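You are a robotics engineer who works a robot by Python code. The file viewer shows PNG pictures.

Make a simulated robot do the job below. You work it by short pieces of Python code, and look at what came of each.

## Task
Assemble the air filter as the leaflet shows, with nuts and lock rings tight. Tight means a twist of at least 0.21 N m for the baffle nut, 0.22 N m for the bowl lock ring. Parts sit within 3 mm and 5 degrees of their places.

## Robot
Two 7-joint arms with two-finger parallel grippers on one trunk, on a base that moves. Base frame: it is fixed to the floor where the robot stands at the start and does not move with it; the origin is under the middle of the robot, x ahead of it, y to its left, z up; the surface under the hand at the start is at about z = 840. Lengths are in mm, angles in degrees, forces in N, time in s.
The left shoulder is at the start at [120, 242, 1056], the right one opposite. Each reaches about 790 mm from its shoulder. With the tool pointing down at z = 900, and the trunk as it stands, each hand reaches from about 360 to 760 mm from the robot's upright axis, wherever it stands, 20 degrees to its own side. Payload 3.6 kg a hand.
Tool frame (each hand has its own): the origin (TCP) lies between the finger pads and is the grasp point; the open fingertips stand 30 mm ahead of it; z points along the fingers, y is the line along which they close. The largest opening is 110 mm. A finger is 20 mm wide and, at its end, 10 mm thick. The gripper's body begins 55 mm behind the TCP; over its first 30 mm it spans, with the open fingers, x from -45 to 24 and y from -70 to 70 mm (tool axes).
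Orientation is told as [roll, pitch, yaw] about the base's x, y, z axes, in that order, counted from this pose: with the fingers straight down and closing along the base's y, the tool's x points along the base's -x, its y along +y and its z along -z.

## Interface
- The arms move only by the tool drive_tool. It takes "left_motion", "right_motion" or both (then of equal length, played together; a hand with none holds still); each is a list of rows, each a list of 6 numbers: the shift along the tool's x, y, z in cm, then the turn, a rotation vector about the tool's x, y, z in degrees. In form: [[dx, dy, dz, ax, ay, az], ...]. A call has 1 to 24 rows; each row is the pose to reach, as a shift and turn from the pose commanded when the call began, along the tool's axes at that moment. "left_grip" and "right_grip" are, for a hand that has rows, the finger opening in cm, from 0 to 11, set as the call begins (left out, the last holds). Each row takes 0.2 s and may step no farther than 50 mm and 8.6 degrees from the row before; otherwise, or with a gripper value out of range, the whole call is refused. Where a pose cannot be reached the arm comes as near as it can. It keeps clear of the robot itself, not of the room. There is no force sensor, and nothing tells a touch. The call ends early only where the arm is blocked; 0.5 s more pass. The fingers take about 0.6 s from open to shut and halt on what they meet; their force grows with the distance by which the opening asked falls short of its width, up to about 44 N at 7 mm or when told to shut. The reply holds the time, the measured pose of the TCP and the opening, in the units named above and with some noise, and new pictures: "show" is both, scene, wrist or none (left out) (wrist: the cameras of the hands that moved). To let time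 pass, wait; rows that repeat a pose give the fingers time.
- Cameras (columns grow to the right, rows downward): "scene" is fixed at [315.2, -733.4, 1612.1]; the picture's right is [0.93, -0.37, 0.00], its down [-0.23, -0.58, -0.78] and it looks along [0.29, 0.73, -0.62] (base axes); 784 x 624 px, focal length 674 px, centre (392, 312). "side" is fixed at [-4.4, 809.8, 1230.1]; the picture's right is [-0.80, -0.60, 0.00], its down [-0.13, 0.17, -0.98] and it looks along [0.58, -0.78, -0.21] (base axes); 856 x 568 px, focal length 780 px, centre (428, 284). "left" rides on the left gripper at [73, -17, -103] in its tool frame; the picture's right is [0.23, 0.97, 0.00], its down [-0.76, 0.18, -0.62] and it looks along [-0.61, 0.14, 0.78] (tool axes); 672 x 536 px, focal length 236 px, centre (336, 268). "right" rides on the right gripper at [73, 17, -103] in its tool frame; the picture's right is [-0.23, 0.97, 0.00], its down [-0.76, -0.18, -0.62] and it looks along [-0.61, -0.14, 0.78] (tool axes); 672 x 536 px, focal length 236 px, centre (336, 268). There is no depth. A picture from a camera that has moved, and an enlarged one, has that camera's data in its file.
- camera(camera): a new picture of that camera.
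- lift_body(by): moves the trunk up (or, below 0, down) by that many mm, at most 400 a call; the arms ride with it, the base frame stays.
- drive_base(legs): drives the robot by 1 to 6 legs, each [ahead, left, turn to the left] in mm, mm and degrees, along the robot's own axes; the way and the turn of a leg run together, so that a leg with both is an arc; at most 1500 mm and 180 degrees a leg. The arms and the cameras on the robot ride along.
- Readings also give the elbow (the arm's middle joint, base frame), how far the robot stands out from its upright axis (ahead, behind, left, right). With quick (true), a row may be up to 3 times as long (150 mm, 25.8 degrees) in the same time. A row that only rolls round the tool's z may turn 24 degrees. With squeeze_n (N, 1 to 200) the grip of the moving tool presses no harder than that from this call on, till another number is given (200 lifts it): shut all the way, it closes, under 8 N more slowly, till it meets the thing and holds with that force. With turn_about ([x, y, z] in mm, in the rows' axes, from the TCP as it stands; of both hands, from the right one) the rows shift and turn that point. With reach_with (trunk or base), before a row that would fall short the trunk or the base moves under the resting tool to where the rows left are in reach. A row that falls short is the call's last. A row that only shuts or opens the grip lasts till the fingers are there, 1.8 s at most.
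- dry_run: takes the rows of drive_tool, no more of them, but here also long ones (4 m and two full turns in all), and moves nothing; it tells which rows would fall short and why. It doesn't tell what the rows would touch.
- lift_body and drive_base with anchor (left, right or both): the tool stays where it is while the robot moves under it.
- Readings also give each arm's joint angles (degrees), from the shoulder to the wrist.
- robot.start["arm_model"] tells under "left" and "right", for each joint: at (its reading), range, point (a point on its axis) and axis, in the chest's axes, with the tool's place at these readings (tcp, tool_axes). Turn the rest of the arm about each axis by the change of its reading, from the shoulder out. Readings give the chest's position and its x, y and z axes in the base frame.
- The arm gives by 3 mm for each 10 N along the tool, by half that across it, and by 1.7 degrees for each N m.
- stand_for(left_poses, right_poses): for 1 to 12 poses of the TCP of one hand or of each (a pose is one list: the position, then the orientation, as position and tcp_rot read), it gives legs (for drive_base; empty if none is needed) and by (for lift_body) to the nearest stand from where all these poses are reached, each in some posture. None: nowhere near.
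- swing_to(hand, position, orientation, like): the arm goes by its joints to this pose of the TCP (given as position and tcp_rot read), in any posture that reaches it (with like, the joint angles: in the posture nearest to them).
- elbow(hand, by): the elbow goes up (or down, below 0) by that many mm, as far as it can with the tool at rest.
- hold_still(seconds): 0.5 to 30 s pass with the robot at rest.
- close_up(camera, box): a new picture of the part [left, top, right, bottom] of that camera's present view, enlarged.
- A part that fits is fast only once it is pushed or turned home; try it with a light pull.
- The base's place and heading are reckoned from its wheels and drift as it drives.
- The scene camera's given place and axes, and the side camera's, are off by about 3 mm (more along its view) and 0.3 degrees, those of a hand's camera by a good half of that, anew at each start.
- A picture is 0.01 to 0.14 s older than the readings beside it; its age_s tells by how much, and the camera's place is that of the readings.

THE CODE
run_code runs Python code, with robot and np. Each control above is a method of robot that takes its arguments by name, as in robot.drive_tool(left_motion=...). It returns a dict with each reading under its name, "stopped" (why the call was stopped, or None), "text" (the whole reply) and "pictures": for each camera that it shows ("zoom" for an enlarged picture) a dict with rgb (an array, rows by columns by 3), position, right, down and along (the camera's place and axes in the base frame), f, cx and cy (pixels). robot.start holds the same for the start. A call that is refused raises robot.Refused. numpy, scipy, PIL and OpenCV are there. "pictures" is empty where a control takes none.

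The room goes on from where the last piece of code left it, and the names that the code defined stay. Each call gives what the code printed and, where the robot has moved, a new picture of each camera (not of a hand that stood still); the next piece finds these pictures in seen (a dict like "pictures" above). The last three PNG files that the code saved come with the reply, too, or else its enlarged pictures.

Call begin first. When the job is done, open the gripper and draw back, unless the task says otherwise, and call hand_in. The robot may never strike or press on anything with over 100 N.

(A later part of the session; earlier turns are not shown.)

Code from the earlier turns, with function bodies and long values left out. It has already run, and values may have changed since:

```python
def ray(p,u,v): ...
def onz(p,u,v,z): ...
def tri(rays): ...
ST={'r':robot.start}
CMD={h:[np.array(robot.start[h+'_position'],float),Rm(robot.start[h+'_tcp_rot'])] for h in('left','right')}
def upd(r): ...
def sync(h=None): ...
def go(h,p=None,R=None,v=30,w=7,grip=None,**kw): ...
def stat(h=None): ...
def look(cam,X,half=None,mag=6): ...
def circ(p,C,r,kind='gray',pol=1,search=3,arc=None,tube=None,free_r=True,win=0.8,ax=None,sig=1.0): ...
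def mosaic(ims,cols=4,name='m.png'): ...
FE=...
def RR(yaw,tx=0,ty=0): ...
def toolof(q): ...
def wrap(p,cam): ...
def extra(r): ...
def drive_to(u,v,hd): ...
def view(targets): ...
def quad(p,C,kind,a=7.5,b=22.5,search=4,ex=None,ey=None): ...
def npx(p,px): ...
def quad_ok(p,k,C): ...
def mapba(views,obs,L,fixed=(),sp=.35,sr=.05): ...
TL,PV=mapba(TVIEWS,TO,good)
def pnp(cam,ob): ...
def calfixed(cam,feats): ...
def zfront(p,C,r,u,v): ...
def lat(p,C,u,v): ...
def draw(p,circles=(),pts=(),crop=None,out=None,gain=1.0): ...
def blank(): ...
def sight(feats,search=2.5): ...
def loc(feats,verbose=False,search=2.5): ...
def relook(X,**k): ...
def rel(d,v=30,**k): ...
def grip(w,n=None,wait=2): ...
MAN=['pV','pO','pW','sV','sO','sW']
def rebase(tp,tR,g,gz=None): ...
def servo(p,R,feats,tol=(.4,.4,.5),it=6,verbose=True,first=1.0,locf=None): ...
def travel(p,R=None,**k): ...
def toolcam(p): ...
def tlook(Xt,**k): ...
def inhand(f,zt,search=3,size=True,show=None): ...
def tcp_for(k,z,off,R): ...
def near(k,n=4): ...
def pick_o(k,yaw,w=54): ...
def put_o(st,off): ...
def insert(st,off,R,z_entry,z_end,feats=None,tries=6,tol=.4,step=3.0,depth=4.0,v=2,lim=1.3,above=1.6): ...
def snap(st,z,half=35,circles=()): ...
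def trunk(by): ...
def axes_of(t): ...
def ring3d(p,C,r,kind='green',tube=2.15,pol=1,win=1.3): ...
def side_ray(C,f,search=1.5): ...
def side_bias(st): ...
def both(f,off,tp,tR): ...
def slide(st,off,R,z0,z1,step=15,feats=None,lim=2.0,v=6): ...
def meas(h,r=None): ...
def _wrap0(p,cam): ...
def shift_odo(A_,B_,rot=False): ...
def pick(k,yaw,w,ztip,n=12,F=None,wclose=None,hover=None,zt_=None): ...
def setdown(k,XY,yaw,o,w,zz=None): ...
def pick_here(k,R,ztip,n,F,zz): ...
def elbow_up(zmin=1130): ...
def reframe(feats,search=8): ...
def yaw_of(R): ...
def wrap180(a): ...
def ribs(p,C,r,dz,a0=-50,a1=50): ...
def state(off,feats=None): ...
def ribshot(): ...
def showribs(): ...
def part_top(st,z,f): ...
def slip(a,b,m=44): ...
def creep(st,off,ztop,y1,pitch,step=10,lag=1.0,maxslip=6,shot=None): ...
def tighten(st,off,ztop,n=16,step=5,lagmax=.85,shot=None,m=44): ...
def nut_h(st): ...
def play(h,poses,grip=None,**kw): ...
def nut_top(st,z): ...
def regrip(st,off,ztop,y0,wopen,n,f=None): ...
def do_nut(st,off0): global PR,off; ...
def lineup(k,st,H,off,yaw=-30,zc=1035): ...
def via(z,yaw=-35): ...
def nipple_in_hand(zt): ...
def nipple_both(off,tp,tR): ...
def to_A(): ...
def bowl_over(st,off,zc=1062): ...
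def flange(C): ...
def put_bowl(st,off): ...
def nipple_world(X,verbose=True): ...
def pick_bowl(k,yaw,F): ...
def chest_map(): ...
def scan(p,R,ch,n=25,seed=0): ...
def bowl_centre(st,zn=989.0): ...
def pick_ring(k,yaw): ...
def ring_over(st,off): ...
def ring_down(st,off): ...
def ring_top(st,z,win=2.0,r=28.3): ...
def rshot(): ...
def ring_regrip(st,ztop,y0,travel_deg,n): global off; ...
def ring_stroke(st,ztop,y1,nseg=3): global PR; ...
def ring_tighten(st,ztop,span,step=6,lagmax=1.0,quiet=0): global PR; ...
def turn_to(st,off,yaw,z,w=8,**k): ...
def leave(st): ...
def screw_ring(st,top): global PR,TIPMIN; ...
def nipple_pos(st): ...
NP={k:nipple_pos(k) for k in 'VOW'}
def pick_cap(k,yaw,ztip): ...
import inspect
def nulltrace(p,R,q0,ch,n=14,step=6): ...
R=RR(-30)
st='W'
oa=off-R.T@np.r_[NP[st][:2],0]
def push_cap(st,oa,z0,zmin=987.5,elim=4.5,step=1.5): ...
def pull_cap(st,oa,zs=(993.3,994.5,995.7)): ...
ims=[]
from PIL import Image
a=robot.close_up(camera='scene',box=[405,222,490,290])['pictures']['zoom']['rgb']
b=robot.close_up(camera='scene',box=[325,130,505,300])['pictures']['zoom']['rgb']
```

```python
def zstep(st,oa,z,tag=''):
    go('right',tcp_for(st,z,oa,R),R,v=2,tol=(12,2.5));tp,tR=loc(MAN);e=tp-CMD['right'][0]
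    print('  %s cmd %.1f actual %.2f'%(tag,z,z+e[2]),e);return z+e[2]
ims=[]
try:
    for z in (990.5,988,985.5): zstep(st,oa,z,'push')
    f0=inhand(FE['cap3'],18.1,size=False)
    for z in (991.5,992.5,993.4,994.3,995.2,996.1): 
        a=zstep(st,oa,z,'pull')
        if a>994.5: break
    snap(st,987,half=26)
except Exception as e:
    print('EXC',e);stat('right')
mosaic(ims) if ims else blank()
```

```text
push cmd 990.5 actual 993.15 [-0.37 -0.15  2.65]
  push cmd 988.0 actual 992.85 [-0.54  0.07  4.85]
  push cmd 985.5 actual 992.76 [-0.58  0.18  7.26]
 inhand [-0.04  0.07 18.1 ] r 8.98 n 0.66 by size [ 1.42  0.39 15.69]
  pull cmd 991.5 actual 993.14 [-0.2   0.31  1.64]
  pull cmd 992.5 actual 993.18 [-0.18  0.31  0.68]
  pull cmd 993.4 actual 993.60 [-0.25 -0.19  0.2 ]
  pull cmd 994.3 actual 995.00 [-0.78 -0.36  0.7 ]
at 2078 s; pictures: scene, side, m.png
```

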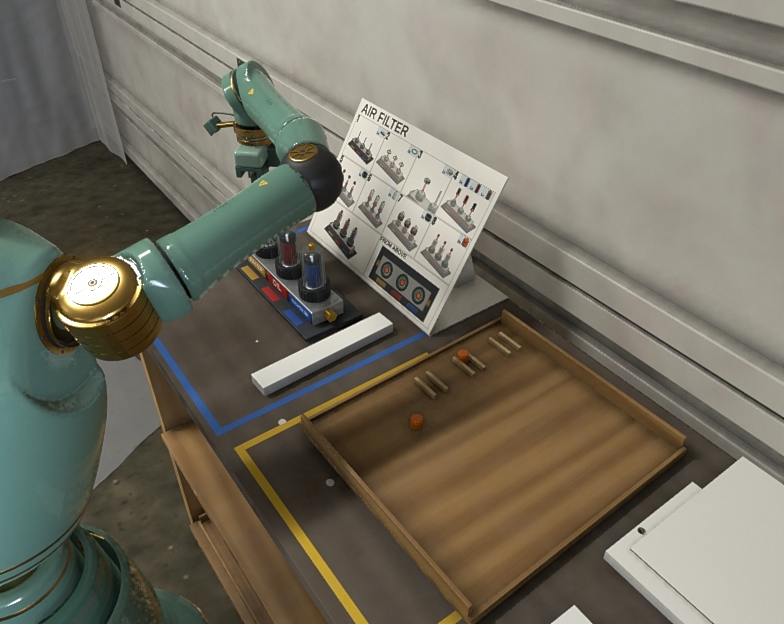

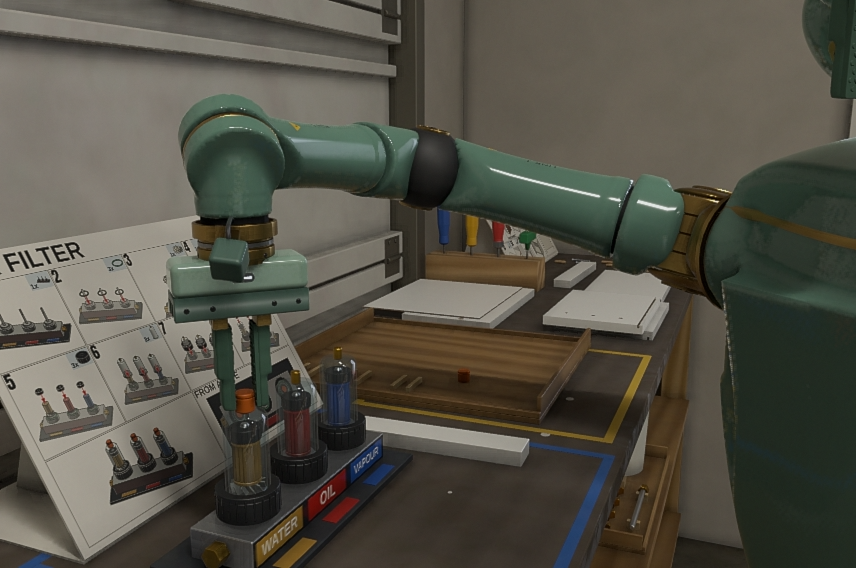

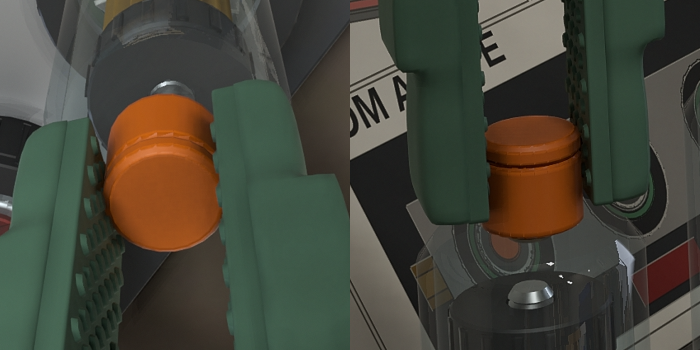

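```python
ims=[]
try:
    for z in (999,1004,1010): zstep(st,oa,z,'up')
    snap(st,992,half=26)
    upd(robot.hold_still(seconds=1.5))
    ok=insert(st,oa,R,1005.2,993,depth=7.5,step=3,tol=.3)
    if ok:
        for z in (996,994.5,993.2,991.7,990): zstep(st,oa,z,'push')
        for z in (992.3,993.1,993.8):
            a=zstep(st,oa,z,'pull')
            if a>993.9 or a-z<-.5: break
    snap(st,987,half=26)
except Exception as e:
    print('EXC',e);stat('right')
mosaic(ims) if ims else blank()
```

```text
up cmd 999.0 actual 999.66 [-0.71  0.19  0.66]
  up cmd 1004.0 actual 1005.24 [-0.2  -0.36  1.24]
  up cmd 1010.0 actual 1010.18 [-0.11 -0.75  0.18]
 servo 2 [-0.08  0.19 -0.19] [ 0.14  0.12 -0.03] n 12
  z 1003.8 [-0.47  0.28  0.48]
  z 1000.8 [-0.11  0.59  0.52]
  z 997.8 [0.01 0.62 0.47]
  z 997.7 [0.04 0.64 0.57]
  push cmd 996.0 actual 996.52 [0.04 0.19 0.52]
  push cmd 994.5 actual 995.02 [ 0.21 -0.29  0.52]
  push cmd 993.2 actual 994.39 [-0.55  0.42  1.19]
  push cmd 991.7 actual 993.31 [-0.18  0.07  1.61]
  push cmd 990.0 actual 993.37 [-0.22  0.07  3.37]
  pull cmd 992.3 actual 993.25 [-0.32  0.16  0.95]
  pull cmd 993.1 actual 993.17 [-0.07  0.27  0.07]
  pull cmd 993.8 actual 993.13 [-0.13  0.34 -0.67]
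at 2098 s; pictures: scene, side, m.png
```

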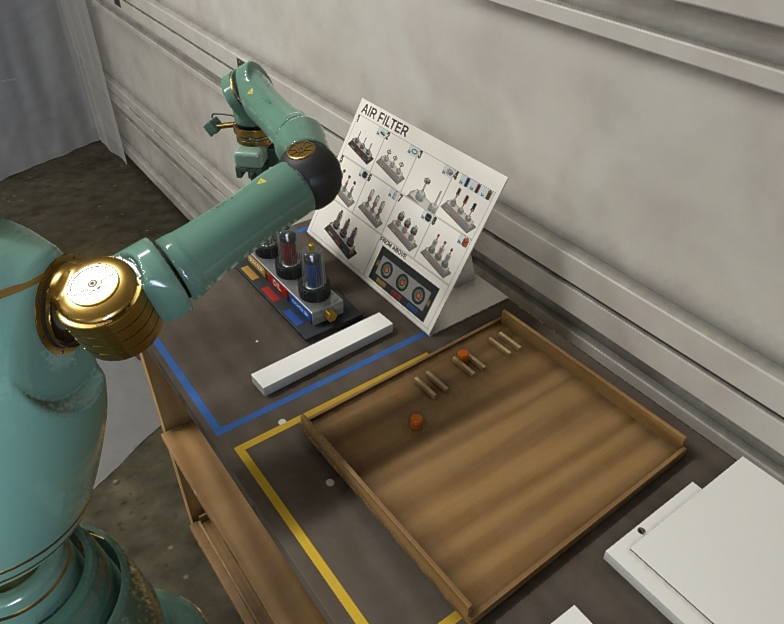

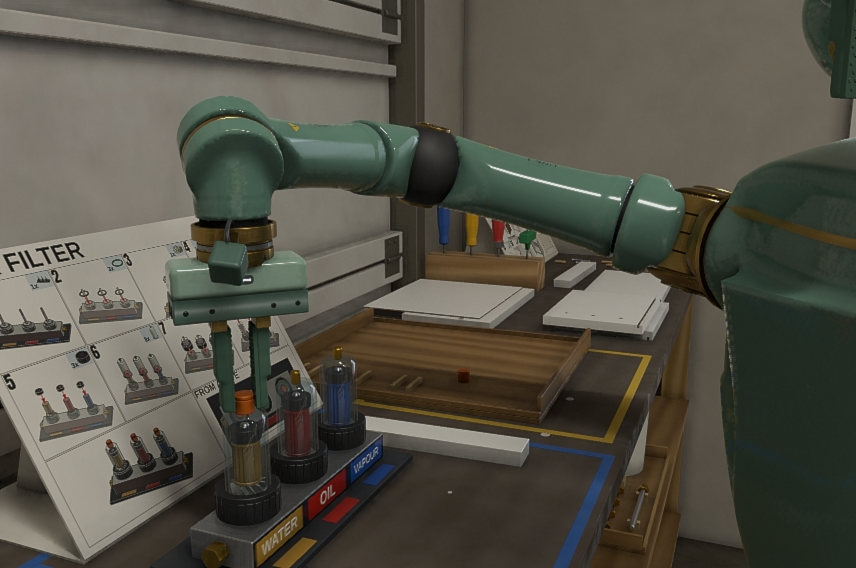

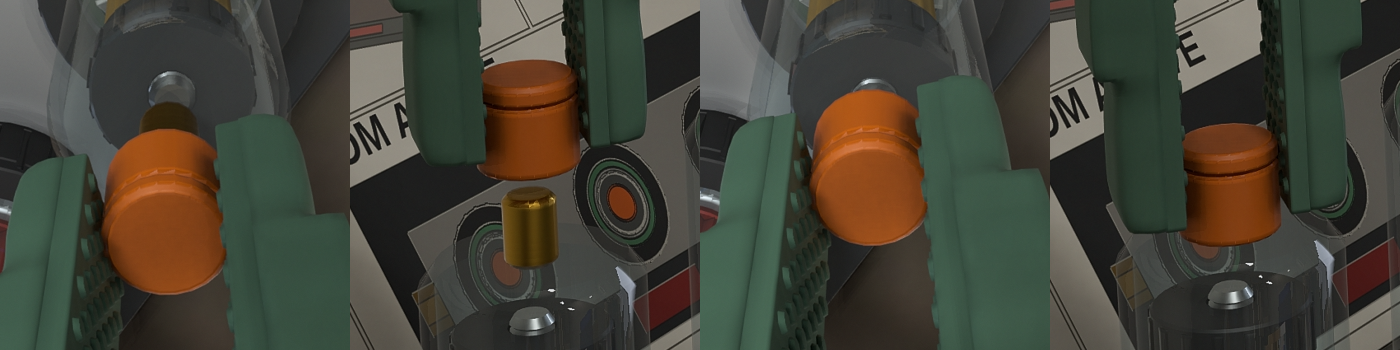

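```python
ims=[]
try:
    zstep(st,oa,991.8,'ease')
    print(grip(32))
    travel([*CMD['right'][0][:2],1048],R);loc(MAN)
    print(part_top(st,993,FE['cap3']));snap(st,985,half=26)
except Exception as e:
    print('EXC',e);stat('right')
mosaic(ims) if ims else blank()
```

```text
ease cmd 991.8 actual 993.05 [-0.09  0.41  1.25]
31.8
(np.float64(993.4227191754753), 0.5276801070476903, 0.28888888888888886)
at 2102 s; pictures: scene, right, side, m.png
```

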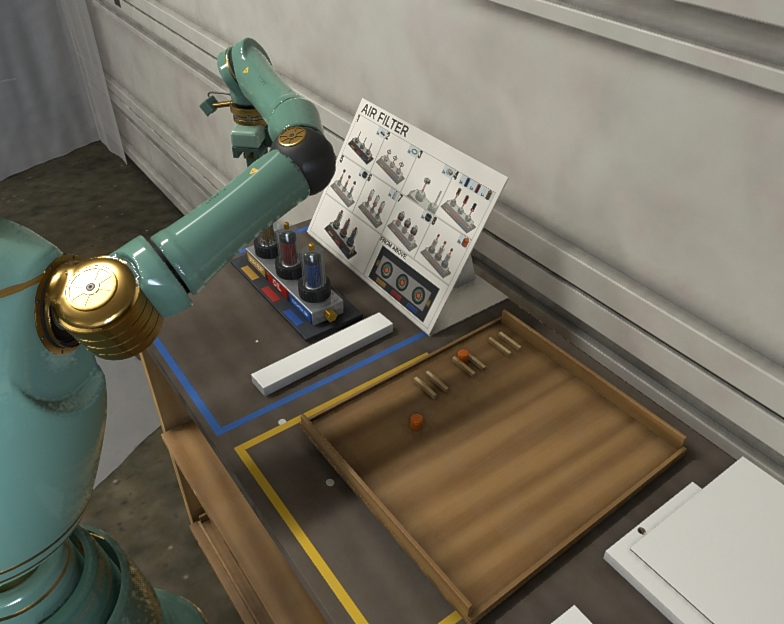

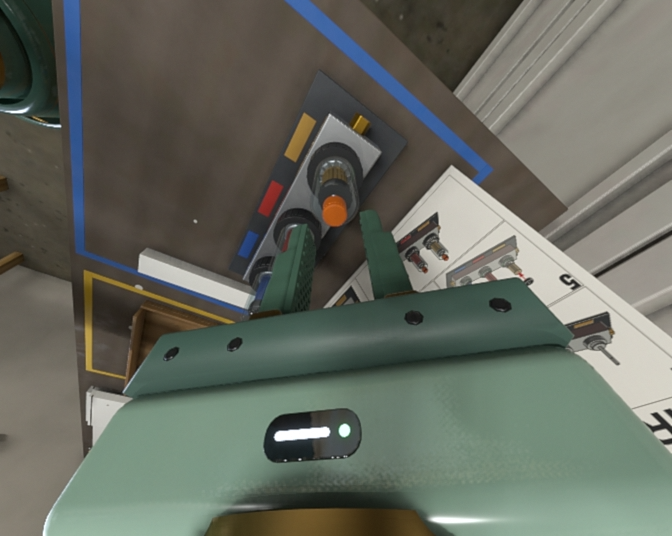

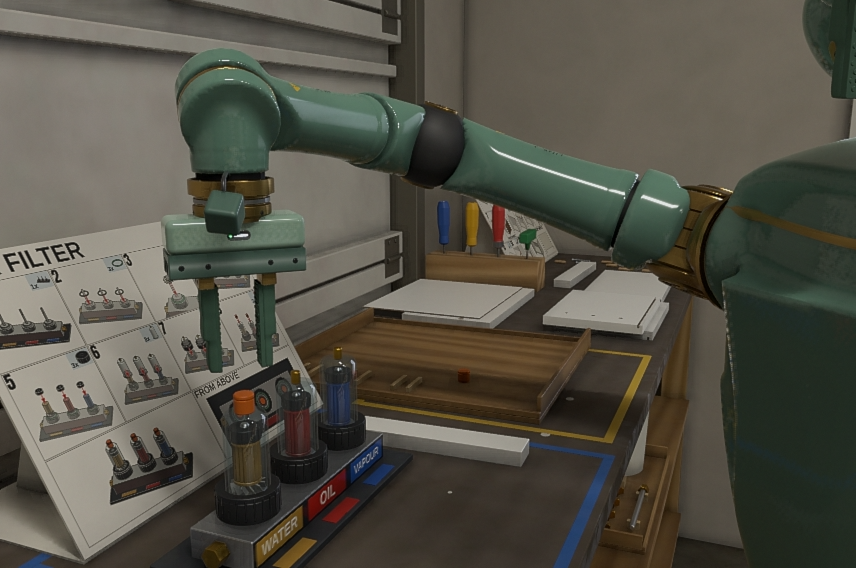

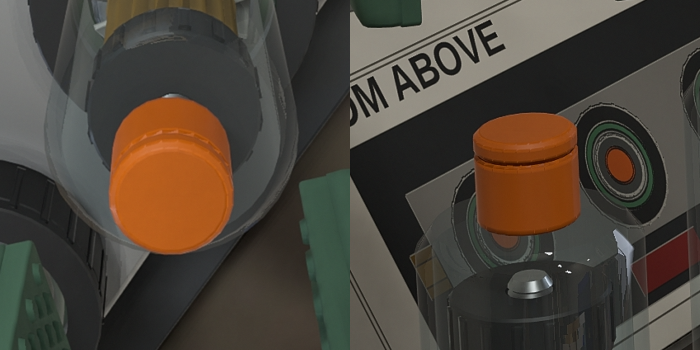

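```python
ims=[]
try:
    travel([545,270,1048],R);stat('right');elbow_up(1235);stat('right')
    travel([570,150,1045],RR(-35));stat('right');elbow_up(1235);stat('right');print(ST['r']['right_elbow'])
except Exception as e:
    print('EXC',e);upd(robot.hold_still(seconds=.5));sync('right');stat('right')
blank()
```

```text
right [543.1, 269.2, 1048.7] [0.1, 0.0, -29.9] w 31.8 q [-38.7, 117.5, 65.8, 100.0, -112.5, 119.5, -96.0] err [ 0.76 -0.22  0.28] [ 0.03 -0.02 -0.03]
elbow 1191.2 -> 1251.8 []
right [543.6, 269.4, 1048.3] [0.0, 0.0, -29.9] w 31.8 q [-21.9, 124.7, 39.8, 99.8, -94.5, 102.4, -92.1] err [ 0.51 -0.01 -0.05] [-0.02  0.01 -0.01]
right [564.9, 149.6, 1045.8] [0.2, 0.1, -34.8] w 31.8 q [10.7, 103.4, 17.5, 111.9, -113.7, 121.8, -101.7] err [-0.66 -0.08  0.32] [ 0.09 -0.01  0.01]
elbow 1184.0 -> 1258.3 []
right [564.9, 149.6, 1045.7] [-0.1, -0.2, -35.0] w 31.8 q [17.2, 119.9, -0.7, 111.8, -91.5, 99.4, -97.3] err [-0.26 -0.03  0.09] [-0.13 -0.03 -0.07]
[482.0, -123.7, 1258.3]
at 2107 s; pictures: scene, right, side, m.png
```

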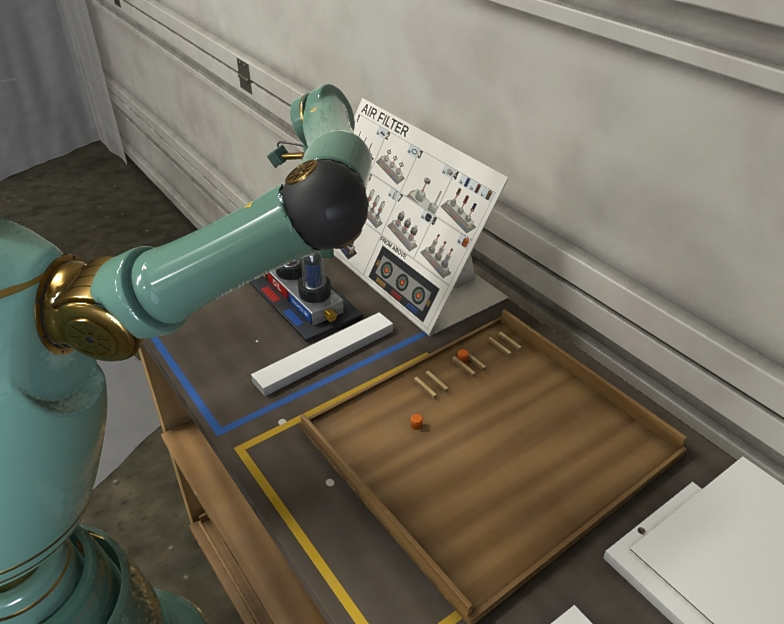

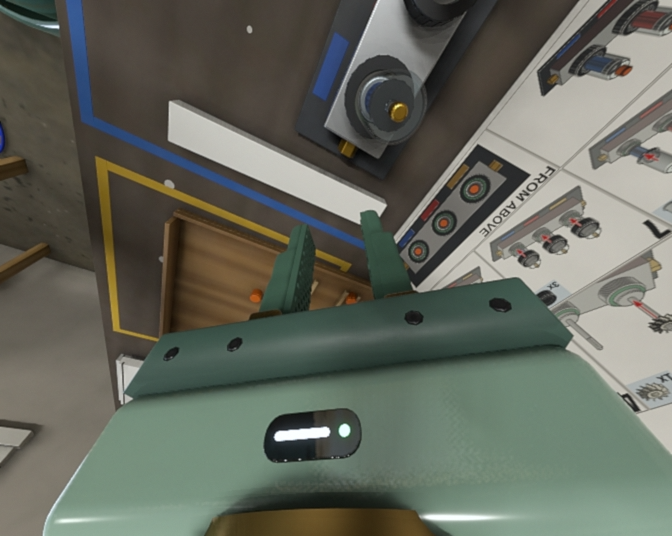

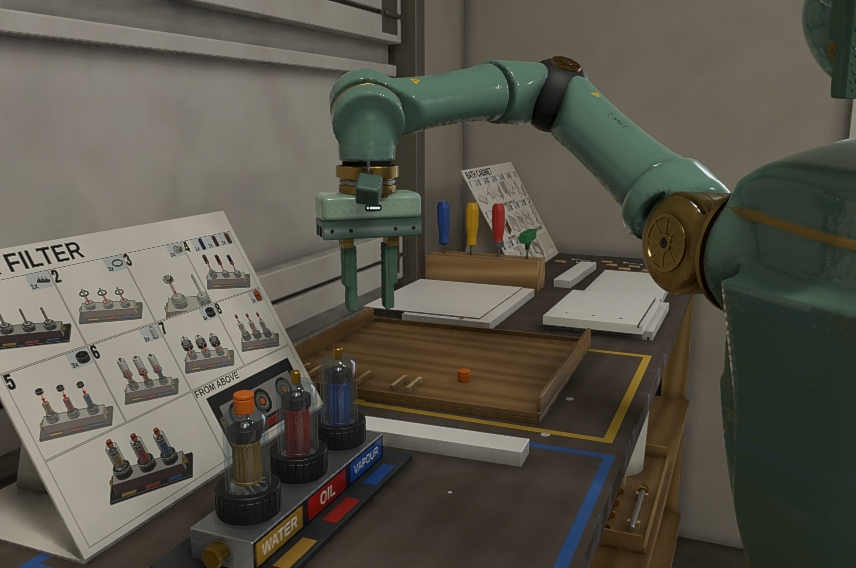

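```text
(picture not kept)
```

```python
ims=[]
try:
    travel([585,50,1010],RR(-45));elbow_up(1235);stat('right')
    travel([600,-40,975],RR(-55));elbow_up(1220);stat('right')
    off=pick_cap('cap2',-60,852.5);stat('right');print(ST['r']['right_elbow'])
except Exception as e:
    print('EXC',e);upd(robot.hold_still(seconds=.5));sync('right');stat('right')
mosaic(ims) if ims else blank()
```

```text
right [578.3, 50.2, 1009.6] [-0.1, 0.5, -44.8] w 31.8 q [46.6, 123.3, -37.2, 118.1, -92.7, 93.5, -97.6] err [-1.41  0.14 -0.16] [0.11 0.17 0.01]
right [598.1, -39.4, 974.7] [0.0, -0.2, -54.8] w 31.8 q [55.8, 131.0, -59.2, 116.5, -91.0, 83.8, -99.8] err [ 0.4   0.28 -0.12] [-0.07 -0.05  0.01]
 cap at [-1.02  0.1   0.  ] 8.905805926839193 0.9666666666666667
 servo 2 [0.22 0.61 0.85] [ 0.15 -0.16  0.16] n 1
 servo 1 [-0.28 -0.2  -0.1 ] [-0.06  0.07 -0.15] n 1
w 17.2 part in tool [ 0.6  -1.73 18.66]
 inhand [ 0.2  -0.   18.66] r 8.80 n 0.61 by size [ 0.21  0.   18.64]
right [607.8, -107.7, 1000.5] [0.1, -0.1, -59.6] w 17.2 q [58.4, 138.1, -65.2, 109.9, -87.1, 86.1, -110.8] err [0.33 0.26 0.2 ] [-0.01 -0.01  0.02]
[362.8, -243.9, 1264.8]
at 2125 s; pictures: scene, right, side, m.png
```

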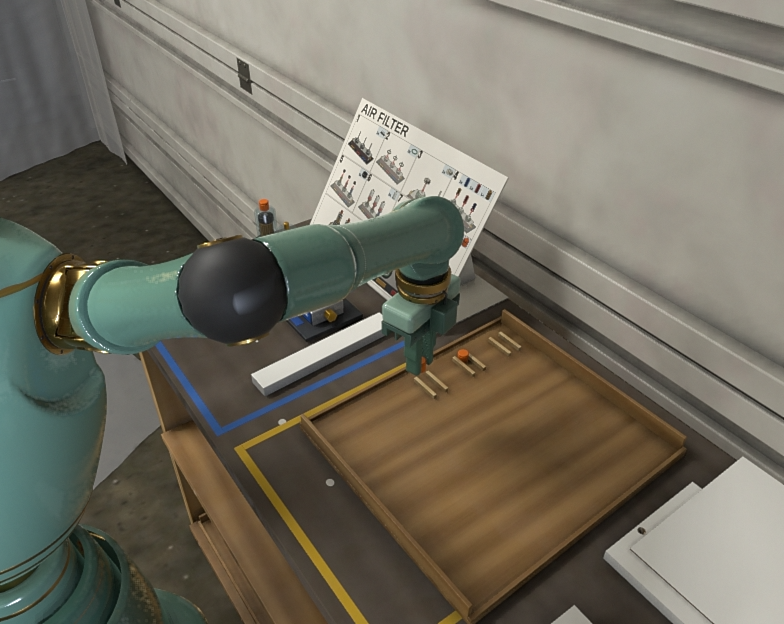

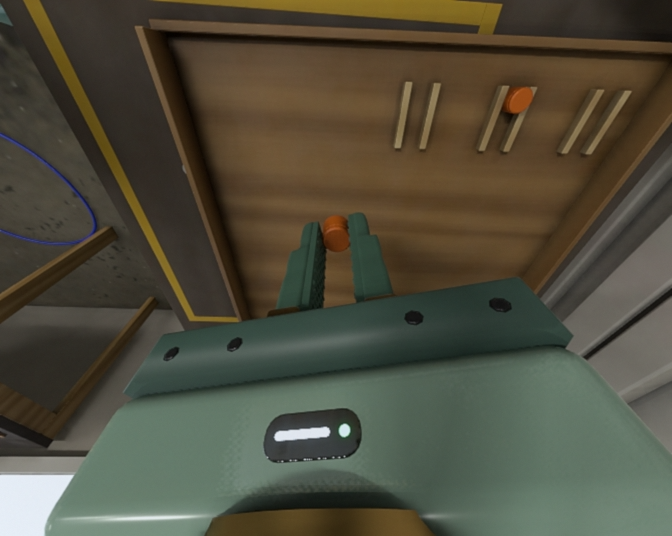

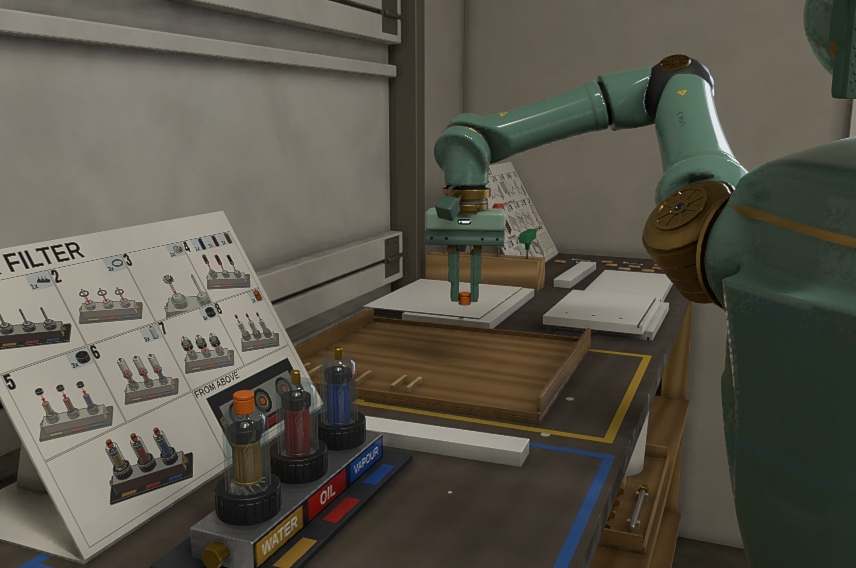

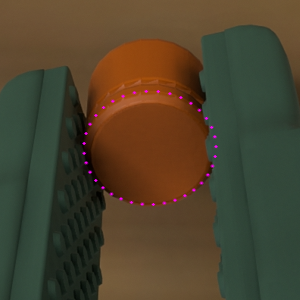

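```python
ims=[];R=RR(-30);st='O'
try:
    travel([590,30,1040],RR(-45));elbow_up(1220)
    travel([568,160,1048],RR(-35));stat('right')
    travel(tcp_for(st,1028,off,R),R);stat('right');print(ST['r']['right_elbow'])
    tp,tR=servo(tcp_for(st,1014,off,R),R,MAN)
    o2,p1,p2=both(FE['cap2'],off,tp,tR)
    f0=inhand(FE['cap2'],o2[2],size=False,show=ims)
    C=tp+tR@o2
    ims+= [draw(p1,[(C,8.8)],crop=(C,22),out=400),draw(p2,[(C,8.8)],crop=(C,22),out=400)]
    snap(st,1000,half=28)
except Exception as e:
    print('EXC',e);upd(robot.hold_still(seconds=.5));sync('right');stat('right')
mosaic(ims) if ims else blank()
```

```text
right [566.7, 161.8, 1047.2] [0.0, 0.0, -35.1] w 17.2 q [13.2, 123.4, 0.4, 110.4, -86.9, 94.9, -96.2] err [ 0.88  0.79 -0.32] [ 0.    0.   -0.11]
right [528.1, 303.1, 1047.4] [0.0, 0.0, -29.7] w 17.2 q [-18.4, 137.9, 28.4, 96.5, -77.4, 89.1, -90.5] err [-1.05  0.02  0.29] [-0.   -0.    0.05]
[482.8, 23.9, 1293.6]
 servo 6 [-0.12  0.04  0.09] [-0.06  0.03  0.41] n 12
 both [ 0.4  -0.42 18.  ] [0.63 0.63] n 0.6444444444444445 0.35555555555555557
 inhand [ 0.24  0.19 18.  ] r 8.92 n 0.67 by size [ 1.23  0.41 16.37]
at 2137 s; pictures: scene, right, side, m.png
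```

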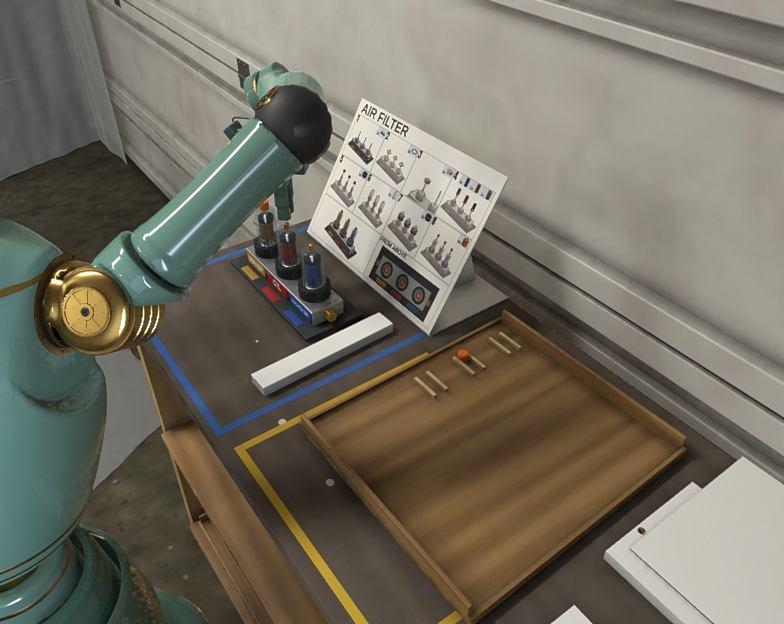

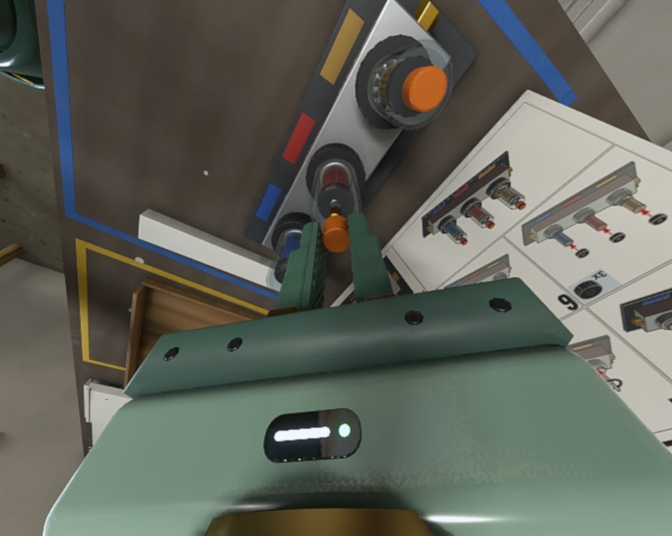

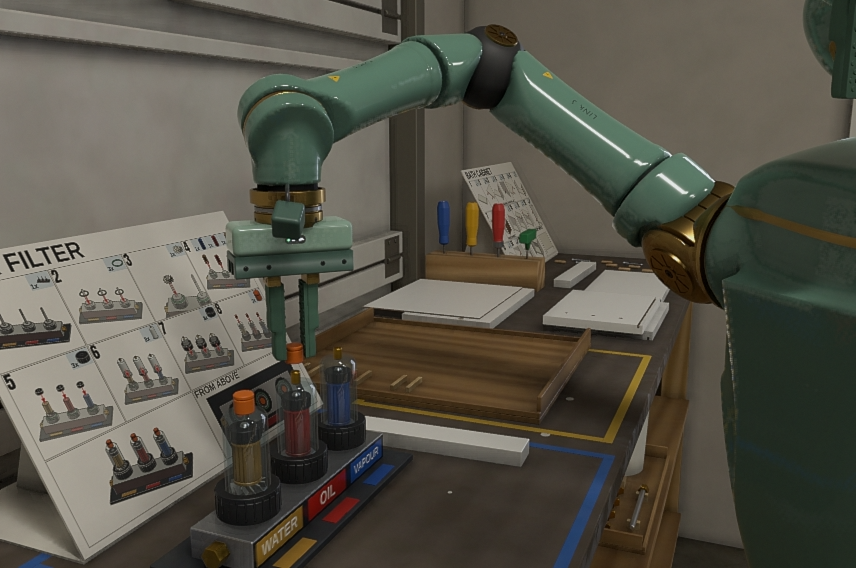

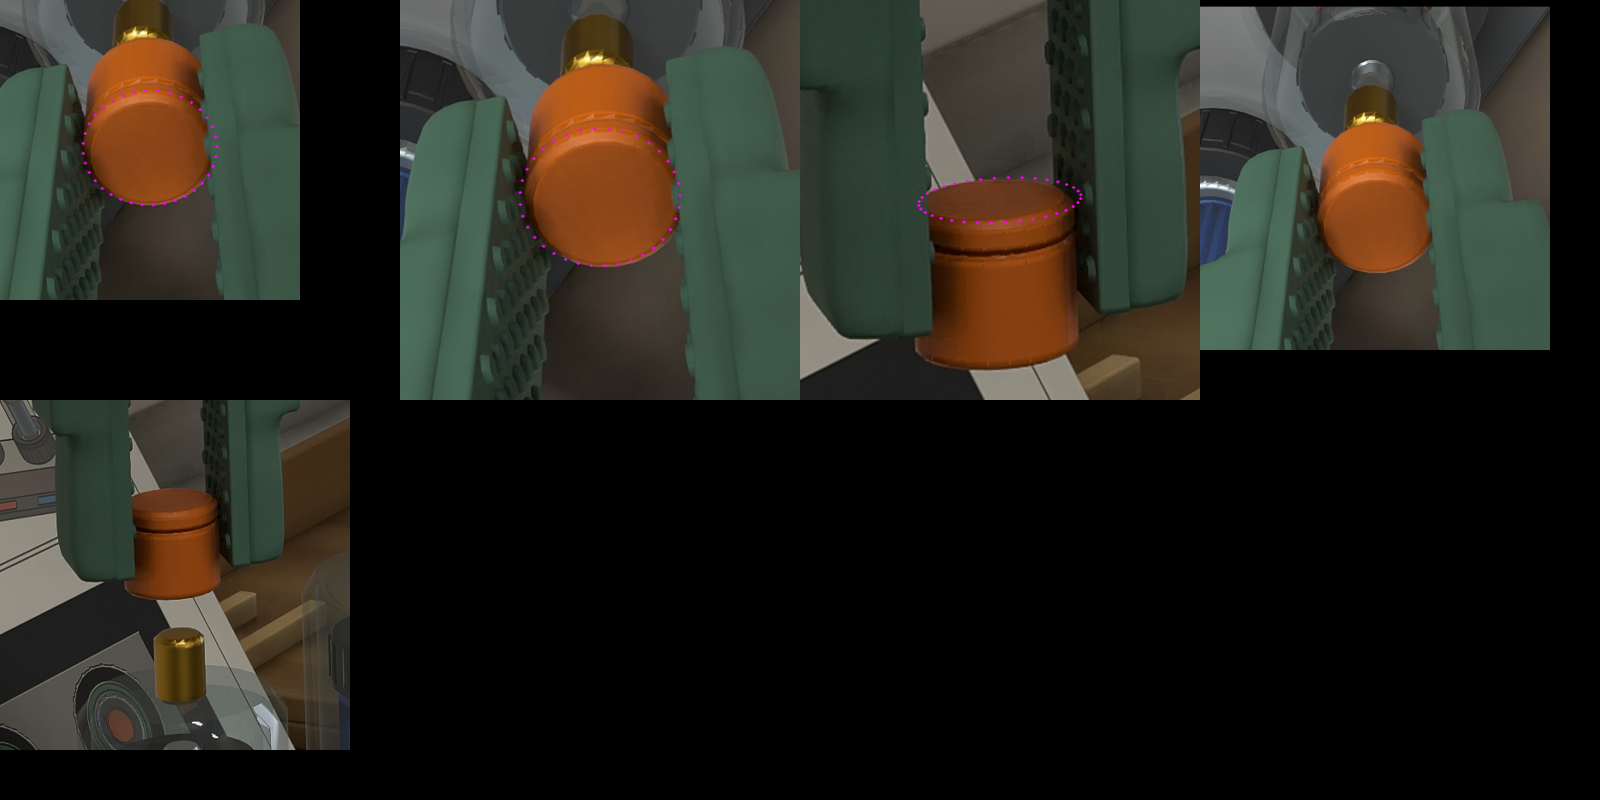

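```python
def fit_cap(st,off):
    oa=off-R.T@np.r_[NP[st][:2],0]
    ok=insert(st,oa,R,1005.2,993,depth=7.5,step=3,tol=.3)
    if not ok: print('not on');return oa,None
    e0=np.mean([zstep(st,oa,z,'push')-z for z in (996.5,995)])
    print(' free offset %.2f'%e0)
    for z in (993.3,991.5,989.6): a0=zstep(st,oa,z-e0*.5,'push')
    held=None
    for d in (-.7,.3,1.0):
        z=a0-e0+d;a=zstep(st,oa,z,'pull')
        if a>a0+.6: held=False;break
        if a-z-e0<-.8: held=True;break
    print(' held',held);return oa,(a0,e0,held)
off=np.array([-.2,0,18.3]);ims=[]
try:
    oa,res=fit_cap(st,off);snap(st,987,half=26)
except Exception as e:
    print('EXC',e);stat('right')
mosaic(ims) if ims else blank()
```

```text
servo 2 [-0.15 -0.04  0.29] [-0.01  0.03 -0.09] n 12
  z 1003.8 [-0.71 -0.24  0.47]
  z 1000.8 [-0.36 -0.16  0.72]
  z 997.8 [-0.69 -0.03  0.39]
  z 997.7 [-0.69 -0.05  0.5 ]
  push cmd 996.5 actual 996.57 [-0.96 -0.07  0.07]
  push cmd 995.0 actual 994.87 [-0.81 -0.3  -0.13]
 free offset -0.03
  push cmd 993.3 actual 993.29 [-0.73 -0.07 -0.03]
  push cmd 991.5 actual 993.34 [-0.5  -0.04  1.82]
  push cmd 989.6 actual 993.33 [-0.49 -0.11  3.72]
  pull cmd 992.7 actual 993.41 [-0.33 -0.05  0.75]
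  pull cmd 993.7 actual 993.42 [-0.33 -0.06 -0.24]
  pull cmd 994.4 actual 993.50 [-0.42 -0.13 -0.87]
 held True
at 2151 s; pictures: scene, right, side, m.png
```

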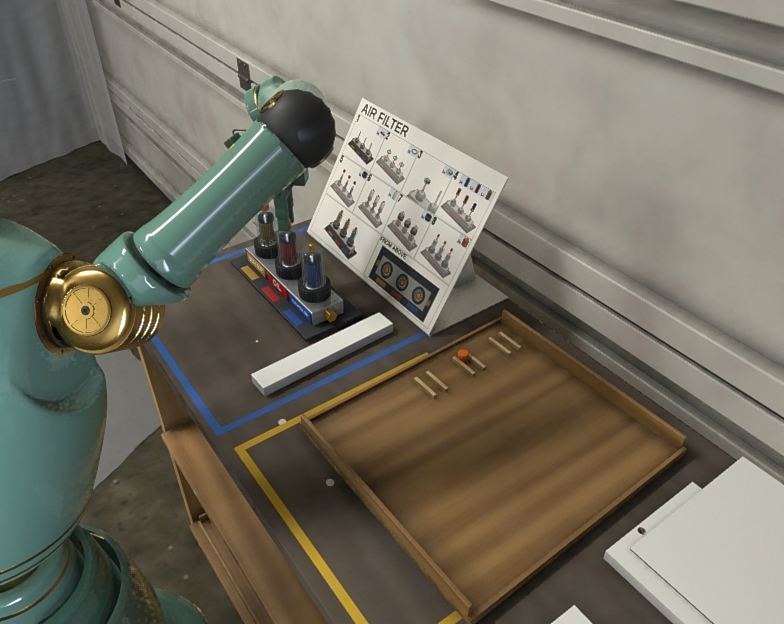

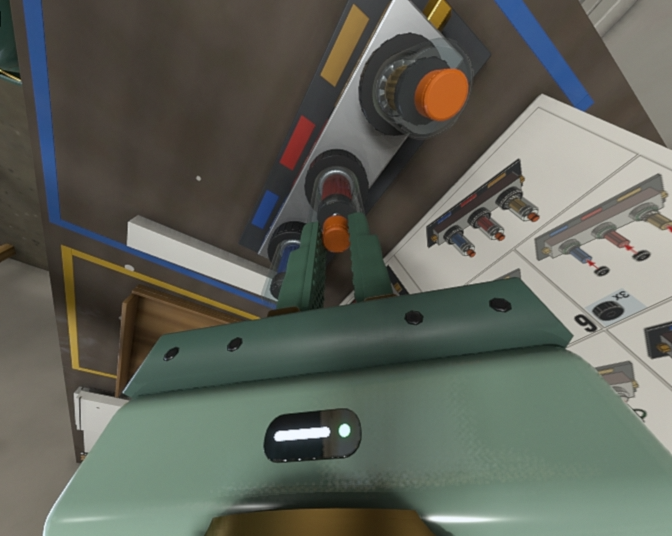

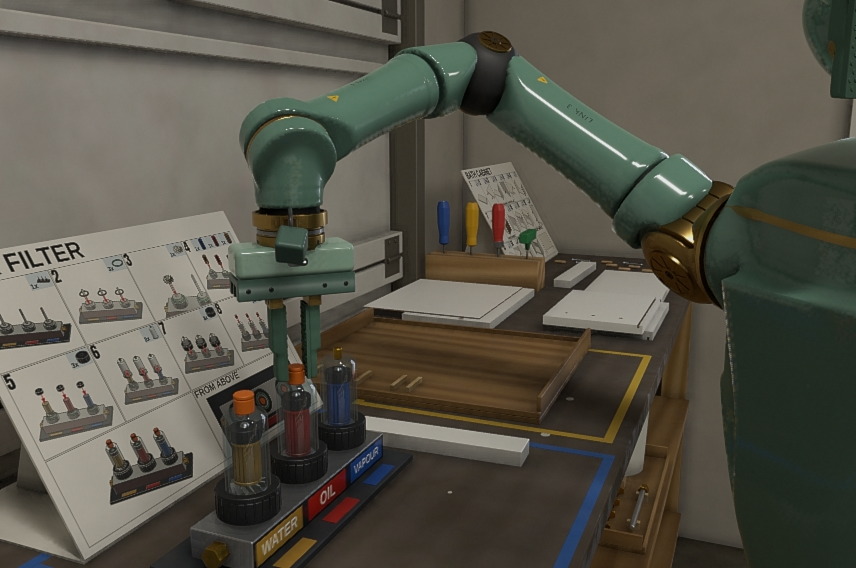

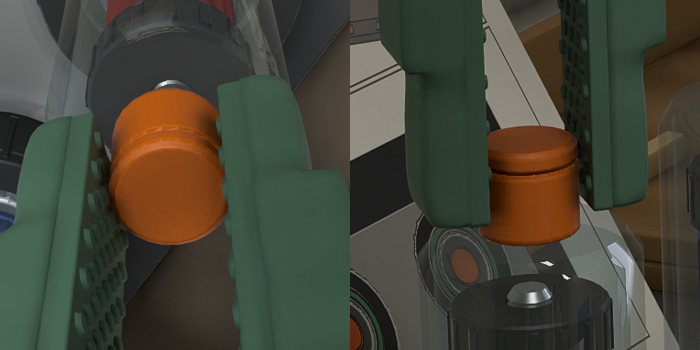

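```python
ims=[]
try:
    zstep(st,oa,992.6,'ease')
    print(grip(32))
    travel([*CMD['right'][0][:2],1048],R);loc(MAN)
    print(part_top(st,993,FE['cap2']));snap(st,985,half=26)
    print(TL['cap1'])
    ps=look('scene',np.array([700,100,900.]),mag=1);pd=look('side',np.array([700,100,900.]),mag=1)
    print(ps['rgb'].shape,ps['cx'],ps['f'],pd['rgb'].shape,pd['cx'],pd['f'])
    print('top right',tri([ray(ps,507,178),ray(pd,224,211)]))
    print('bottom right',onz(ray(ps,430,333),840) if False else (lambda r:r[0]+r[1]*(840-r[0][2])/r[1][2])(ray(ps,430,333)))
    print('foot right',(lambda r:r[0]+r[1]*(840-r[0][2])/r[1][2])(ray(ps,508,302)))
except Exception as e:
    print('EXC',repr(e));stat('right')
mosaic(ims) if ims else blank()
```

```text
ease cmd 992.6 actual 993.51 [-0.48 -0.18  0.91]
32.1
(np.float64(992.8576537307586), 0.3836756172734814, 0.24444444444444444)
[741.2  -2.9 864.3]
(624, 784, 3) 392.0 674.1 (568, 856, 3) 428.0 780.3
top right (array([ 860.99,  116.37, 1104.28]), [0.08208148277364119, 0.08208148277359316])
bottom right [723.94  89.65 840.  ]
foot right [897.49 117.68 840.  ]
at 2155 s; pictures: scene, right, side, m.png
```

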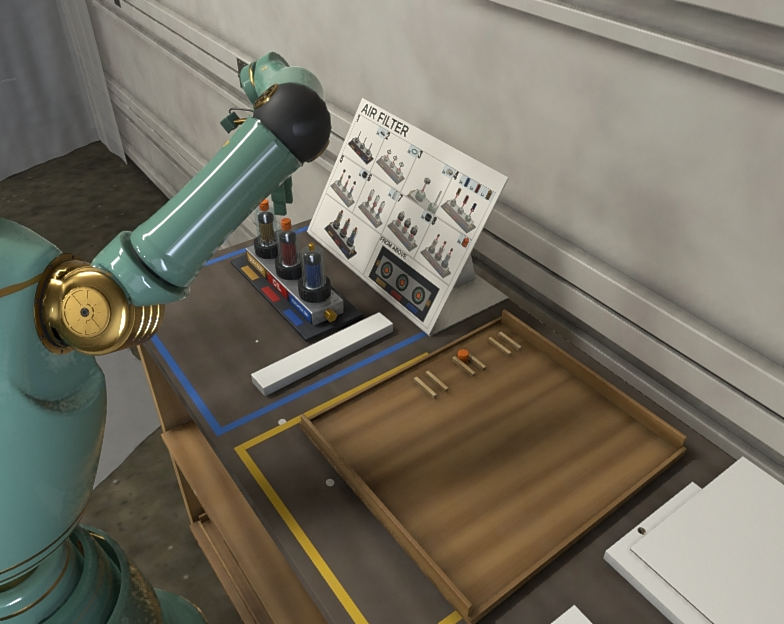

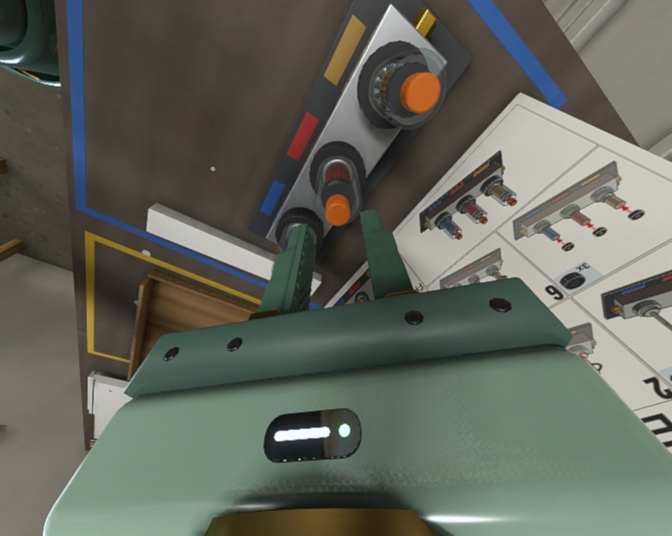

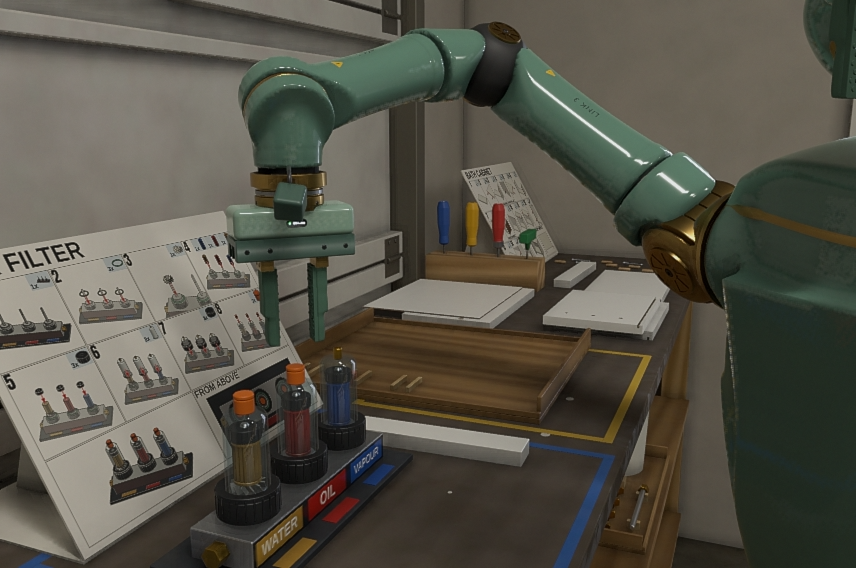

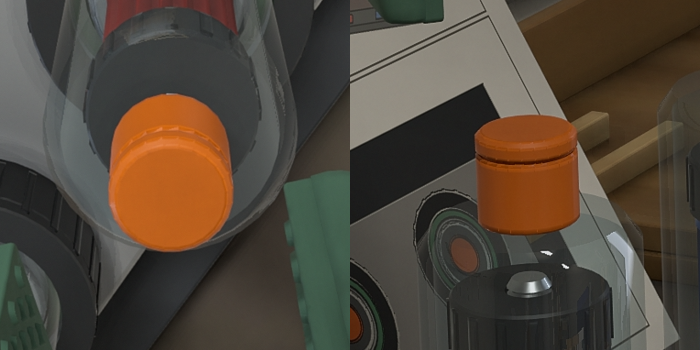

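```python
ims=[]
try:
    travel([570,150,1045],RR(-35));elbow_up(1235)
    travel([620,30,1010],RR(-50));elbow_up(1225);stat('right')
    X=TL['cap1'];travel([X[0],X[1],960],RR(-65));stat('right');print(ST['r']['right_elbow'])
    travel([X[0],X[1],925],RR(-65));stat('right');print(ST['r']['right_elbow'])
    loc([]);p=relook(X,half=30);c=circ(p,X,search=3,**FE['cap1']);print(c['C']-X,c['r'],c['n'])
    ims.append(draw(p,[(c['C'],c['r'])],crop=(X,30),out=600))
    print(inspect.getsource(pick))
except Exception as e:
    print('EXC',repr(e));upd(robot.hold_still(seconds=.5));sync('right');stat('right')
mosaic(ims) if ims else blank()
```

```text
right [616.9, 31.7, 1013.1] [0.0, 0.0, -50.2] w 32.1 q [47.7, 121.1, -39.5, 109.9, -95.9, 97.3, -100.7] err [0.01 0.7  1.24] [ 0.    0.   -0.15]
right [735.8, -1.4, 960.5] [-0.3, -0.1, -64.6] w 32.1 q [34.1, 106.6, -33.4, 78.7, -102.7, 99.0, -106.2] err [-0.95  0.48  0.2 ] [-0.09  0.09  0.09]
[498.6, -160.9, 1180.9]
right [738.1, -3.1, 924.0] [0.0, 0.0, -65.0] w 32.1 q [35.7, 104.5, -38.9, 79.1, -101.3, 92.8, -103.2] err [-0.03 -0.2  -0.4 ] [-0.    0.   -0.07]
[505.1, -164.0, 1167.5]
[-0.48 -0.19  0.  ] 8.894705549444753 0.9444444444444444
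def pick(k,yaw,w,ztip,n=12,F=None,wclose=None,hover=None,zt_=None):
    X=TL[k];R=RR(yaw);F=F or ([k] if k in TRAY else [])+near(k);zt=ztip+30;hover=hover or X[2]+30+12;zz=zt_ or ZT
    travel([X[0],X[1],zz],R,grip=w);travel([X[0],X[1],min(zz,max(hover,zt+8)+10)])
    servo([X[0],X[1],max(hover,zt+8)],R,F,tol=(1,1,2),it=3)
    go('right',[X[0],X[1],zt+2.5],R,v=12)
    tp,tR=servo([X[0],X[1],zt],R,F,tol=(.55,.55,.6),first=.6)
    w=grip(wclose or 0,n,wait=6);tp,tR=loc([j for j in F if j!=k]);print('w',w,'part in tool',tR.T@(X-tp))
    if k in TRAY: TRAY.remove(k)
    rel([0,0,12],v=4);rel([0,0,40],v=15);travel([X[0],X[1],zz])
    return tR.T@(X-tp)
at 2161 s; pictures: scene, right, side, m.png
```

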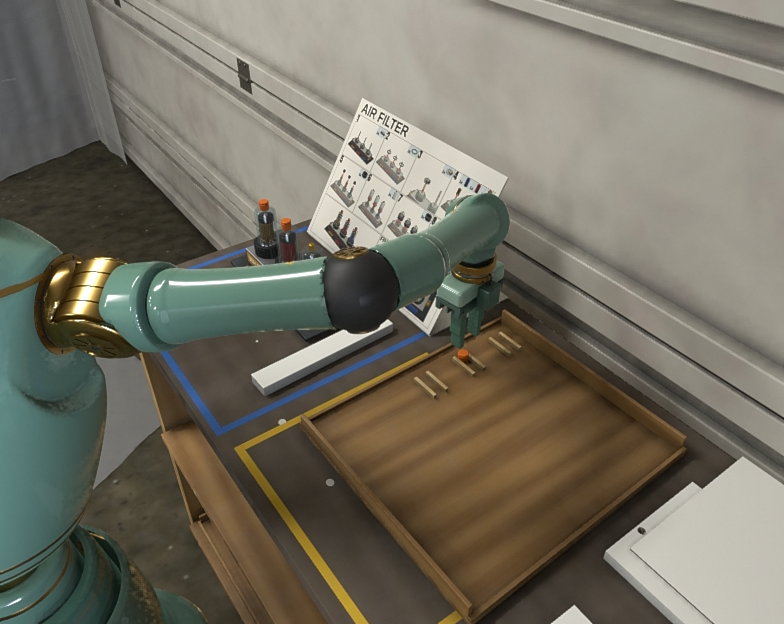

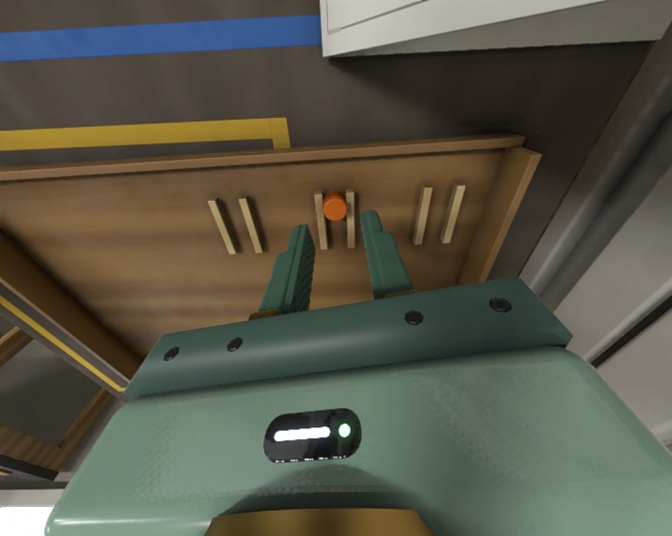

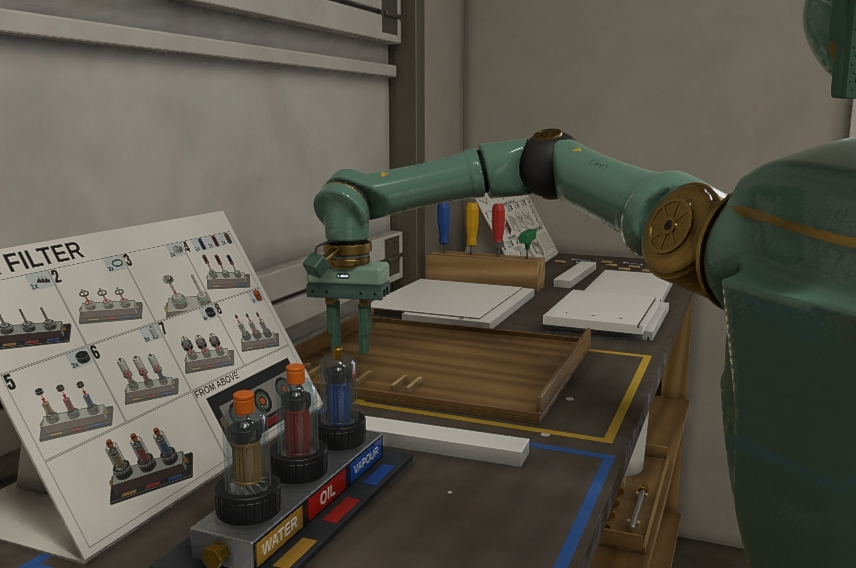

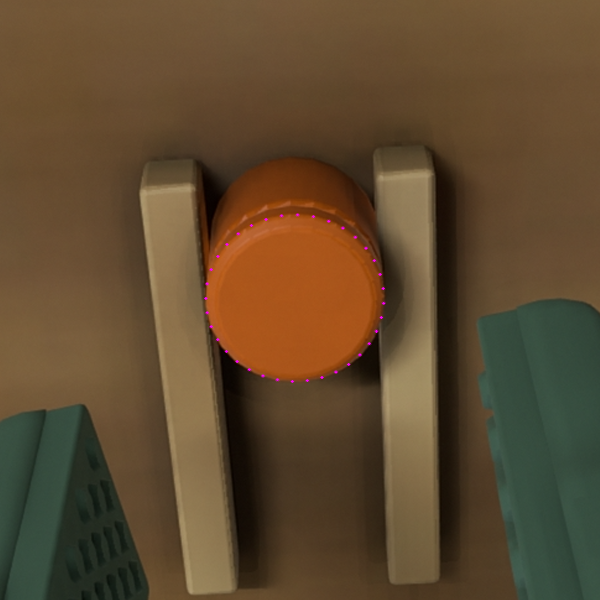

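```python
ims=[]
try:
    off=pick_cap('cap1',-65,856.6);stat('right');print(ST['r']['right_elbow'])
except Exception as e:
    print('EXC',repr(e));upd(robot.hold_still(seconds=.5));sync('right');stat('right')
mosaic(ims) if ims else blank()
```

```text
cap at [-0.5 -0.2  0. ] 8.899170417118556 0.9444444444444444
 servo 1 [-0.1  -0.78 -0.27] [0.05 0.   0.1 ] n 1
 servo 2 [0.46 0.09 0.22] [-0.02 -0.08  0.18] n 1
w 16.6 part in tool [ 1.79 -0.38 23.26]
 inhand [ 0.31 -0.11 23.26] r 8.89 n 0.56 by size [ 1.06  0.06 21.97]
right [738.7, -3.5, 999.4] [0.2, 0.2, -65.1] w 16.6 q [31.1, 109.3, -27.7, 76.6, -102.6, 103.8, -109.5] err [ 0.11  0.05 -0.24] [ 0.04 -0.02 -0.03]
[494.0, -159.8, 1201.2]
at 2175 s; pictures: scene, right, side, m.png
```

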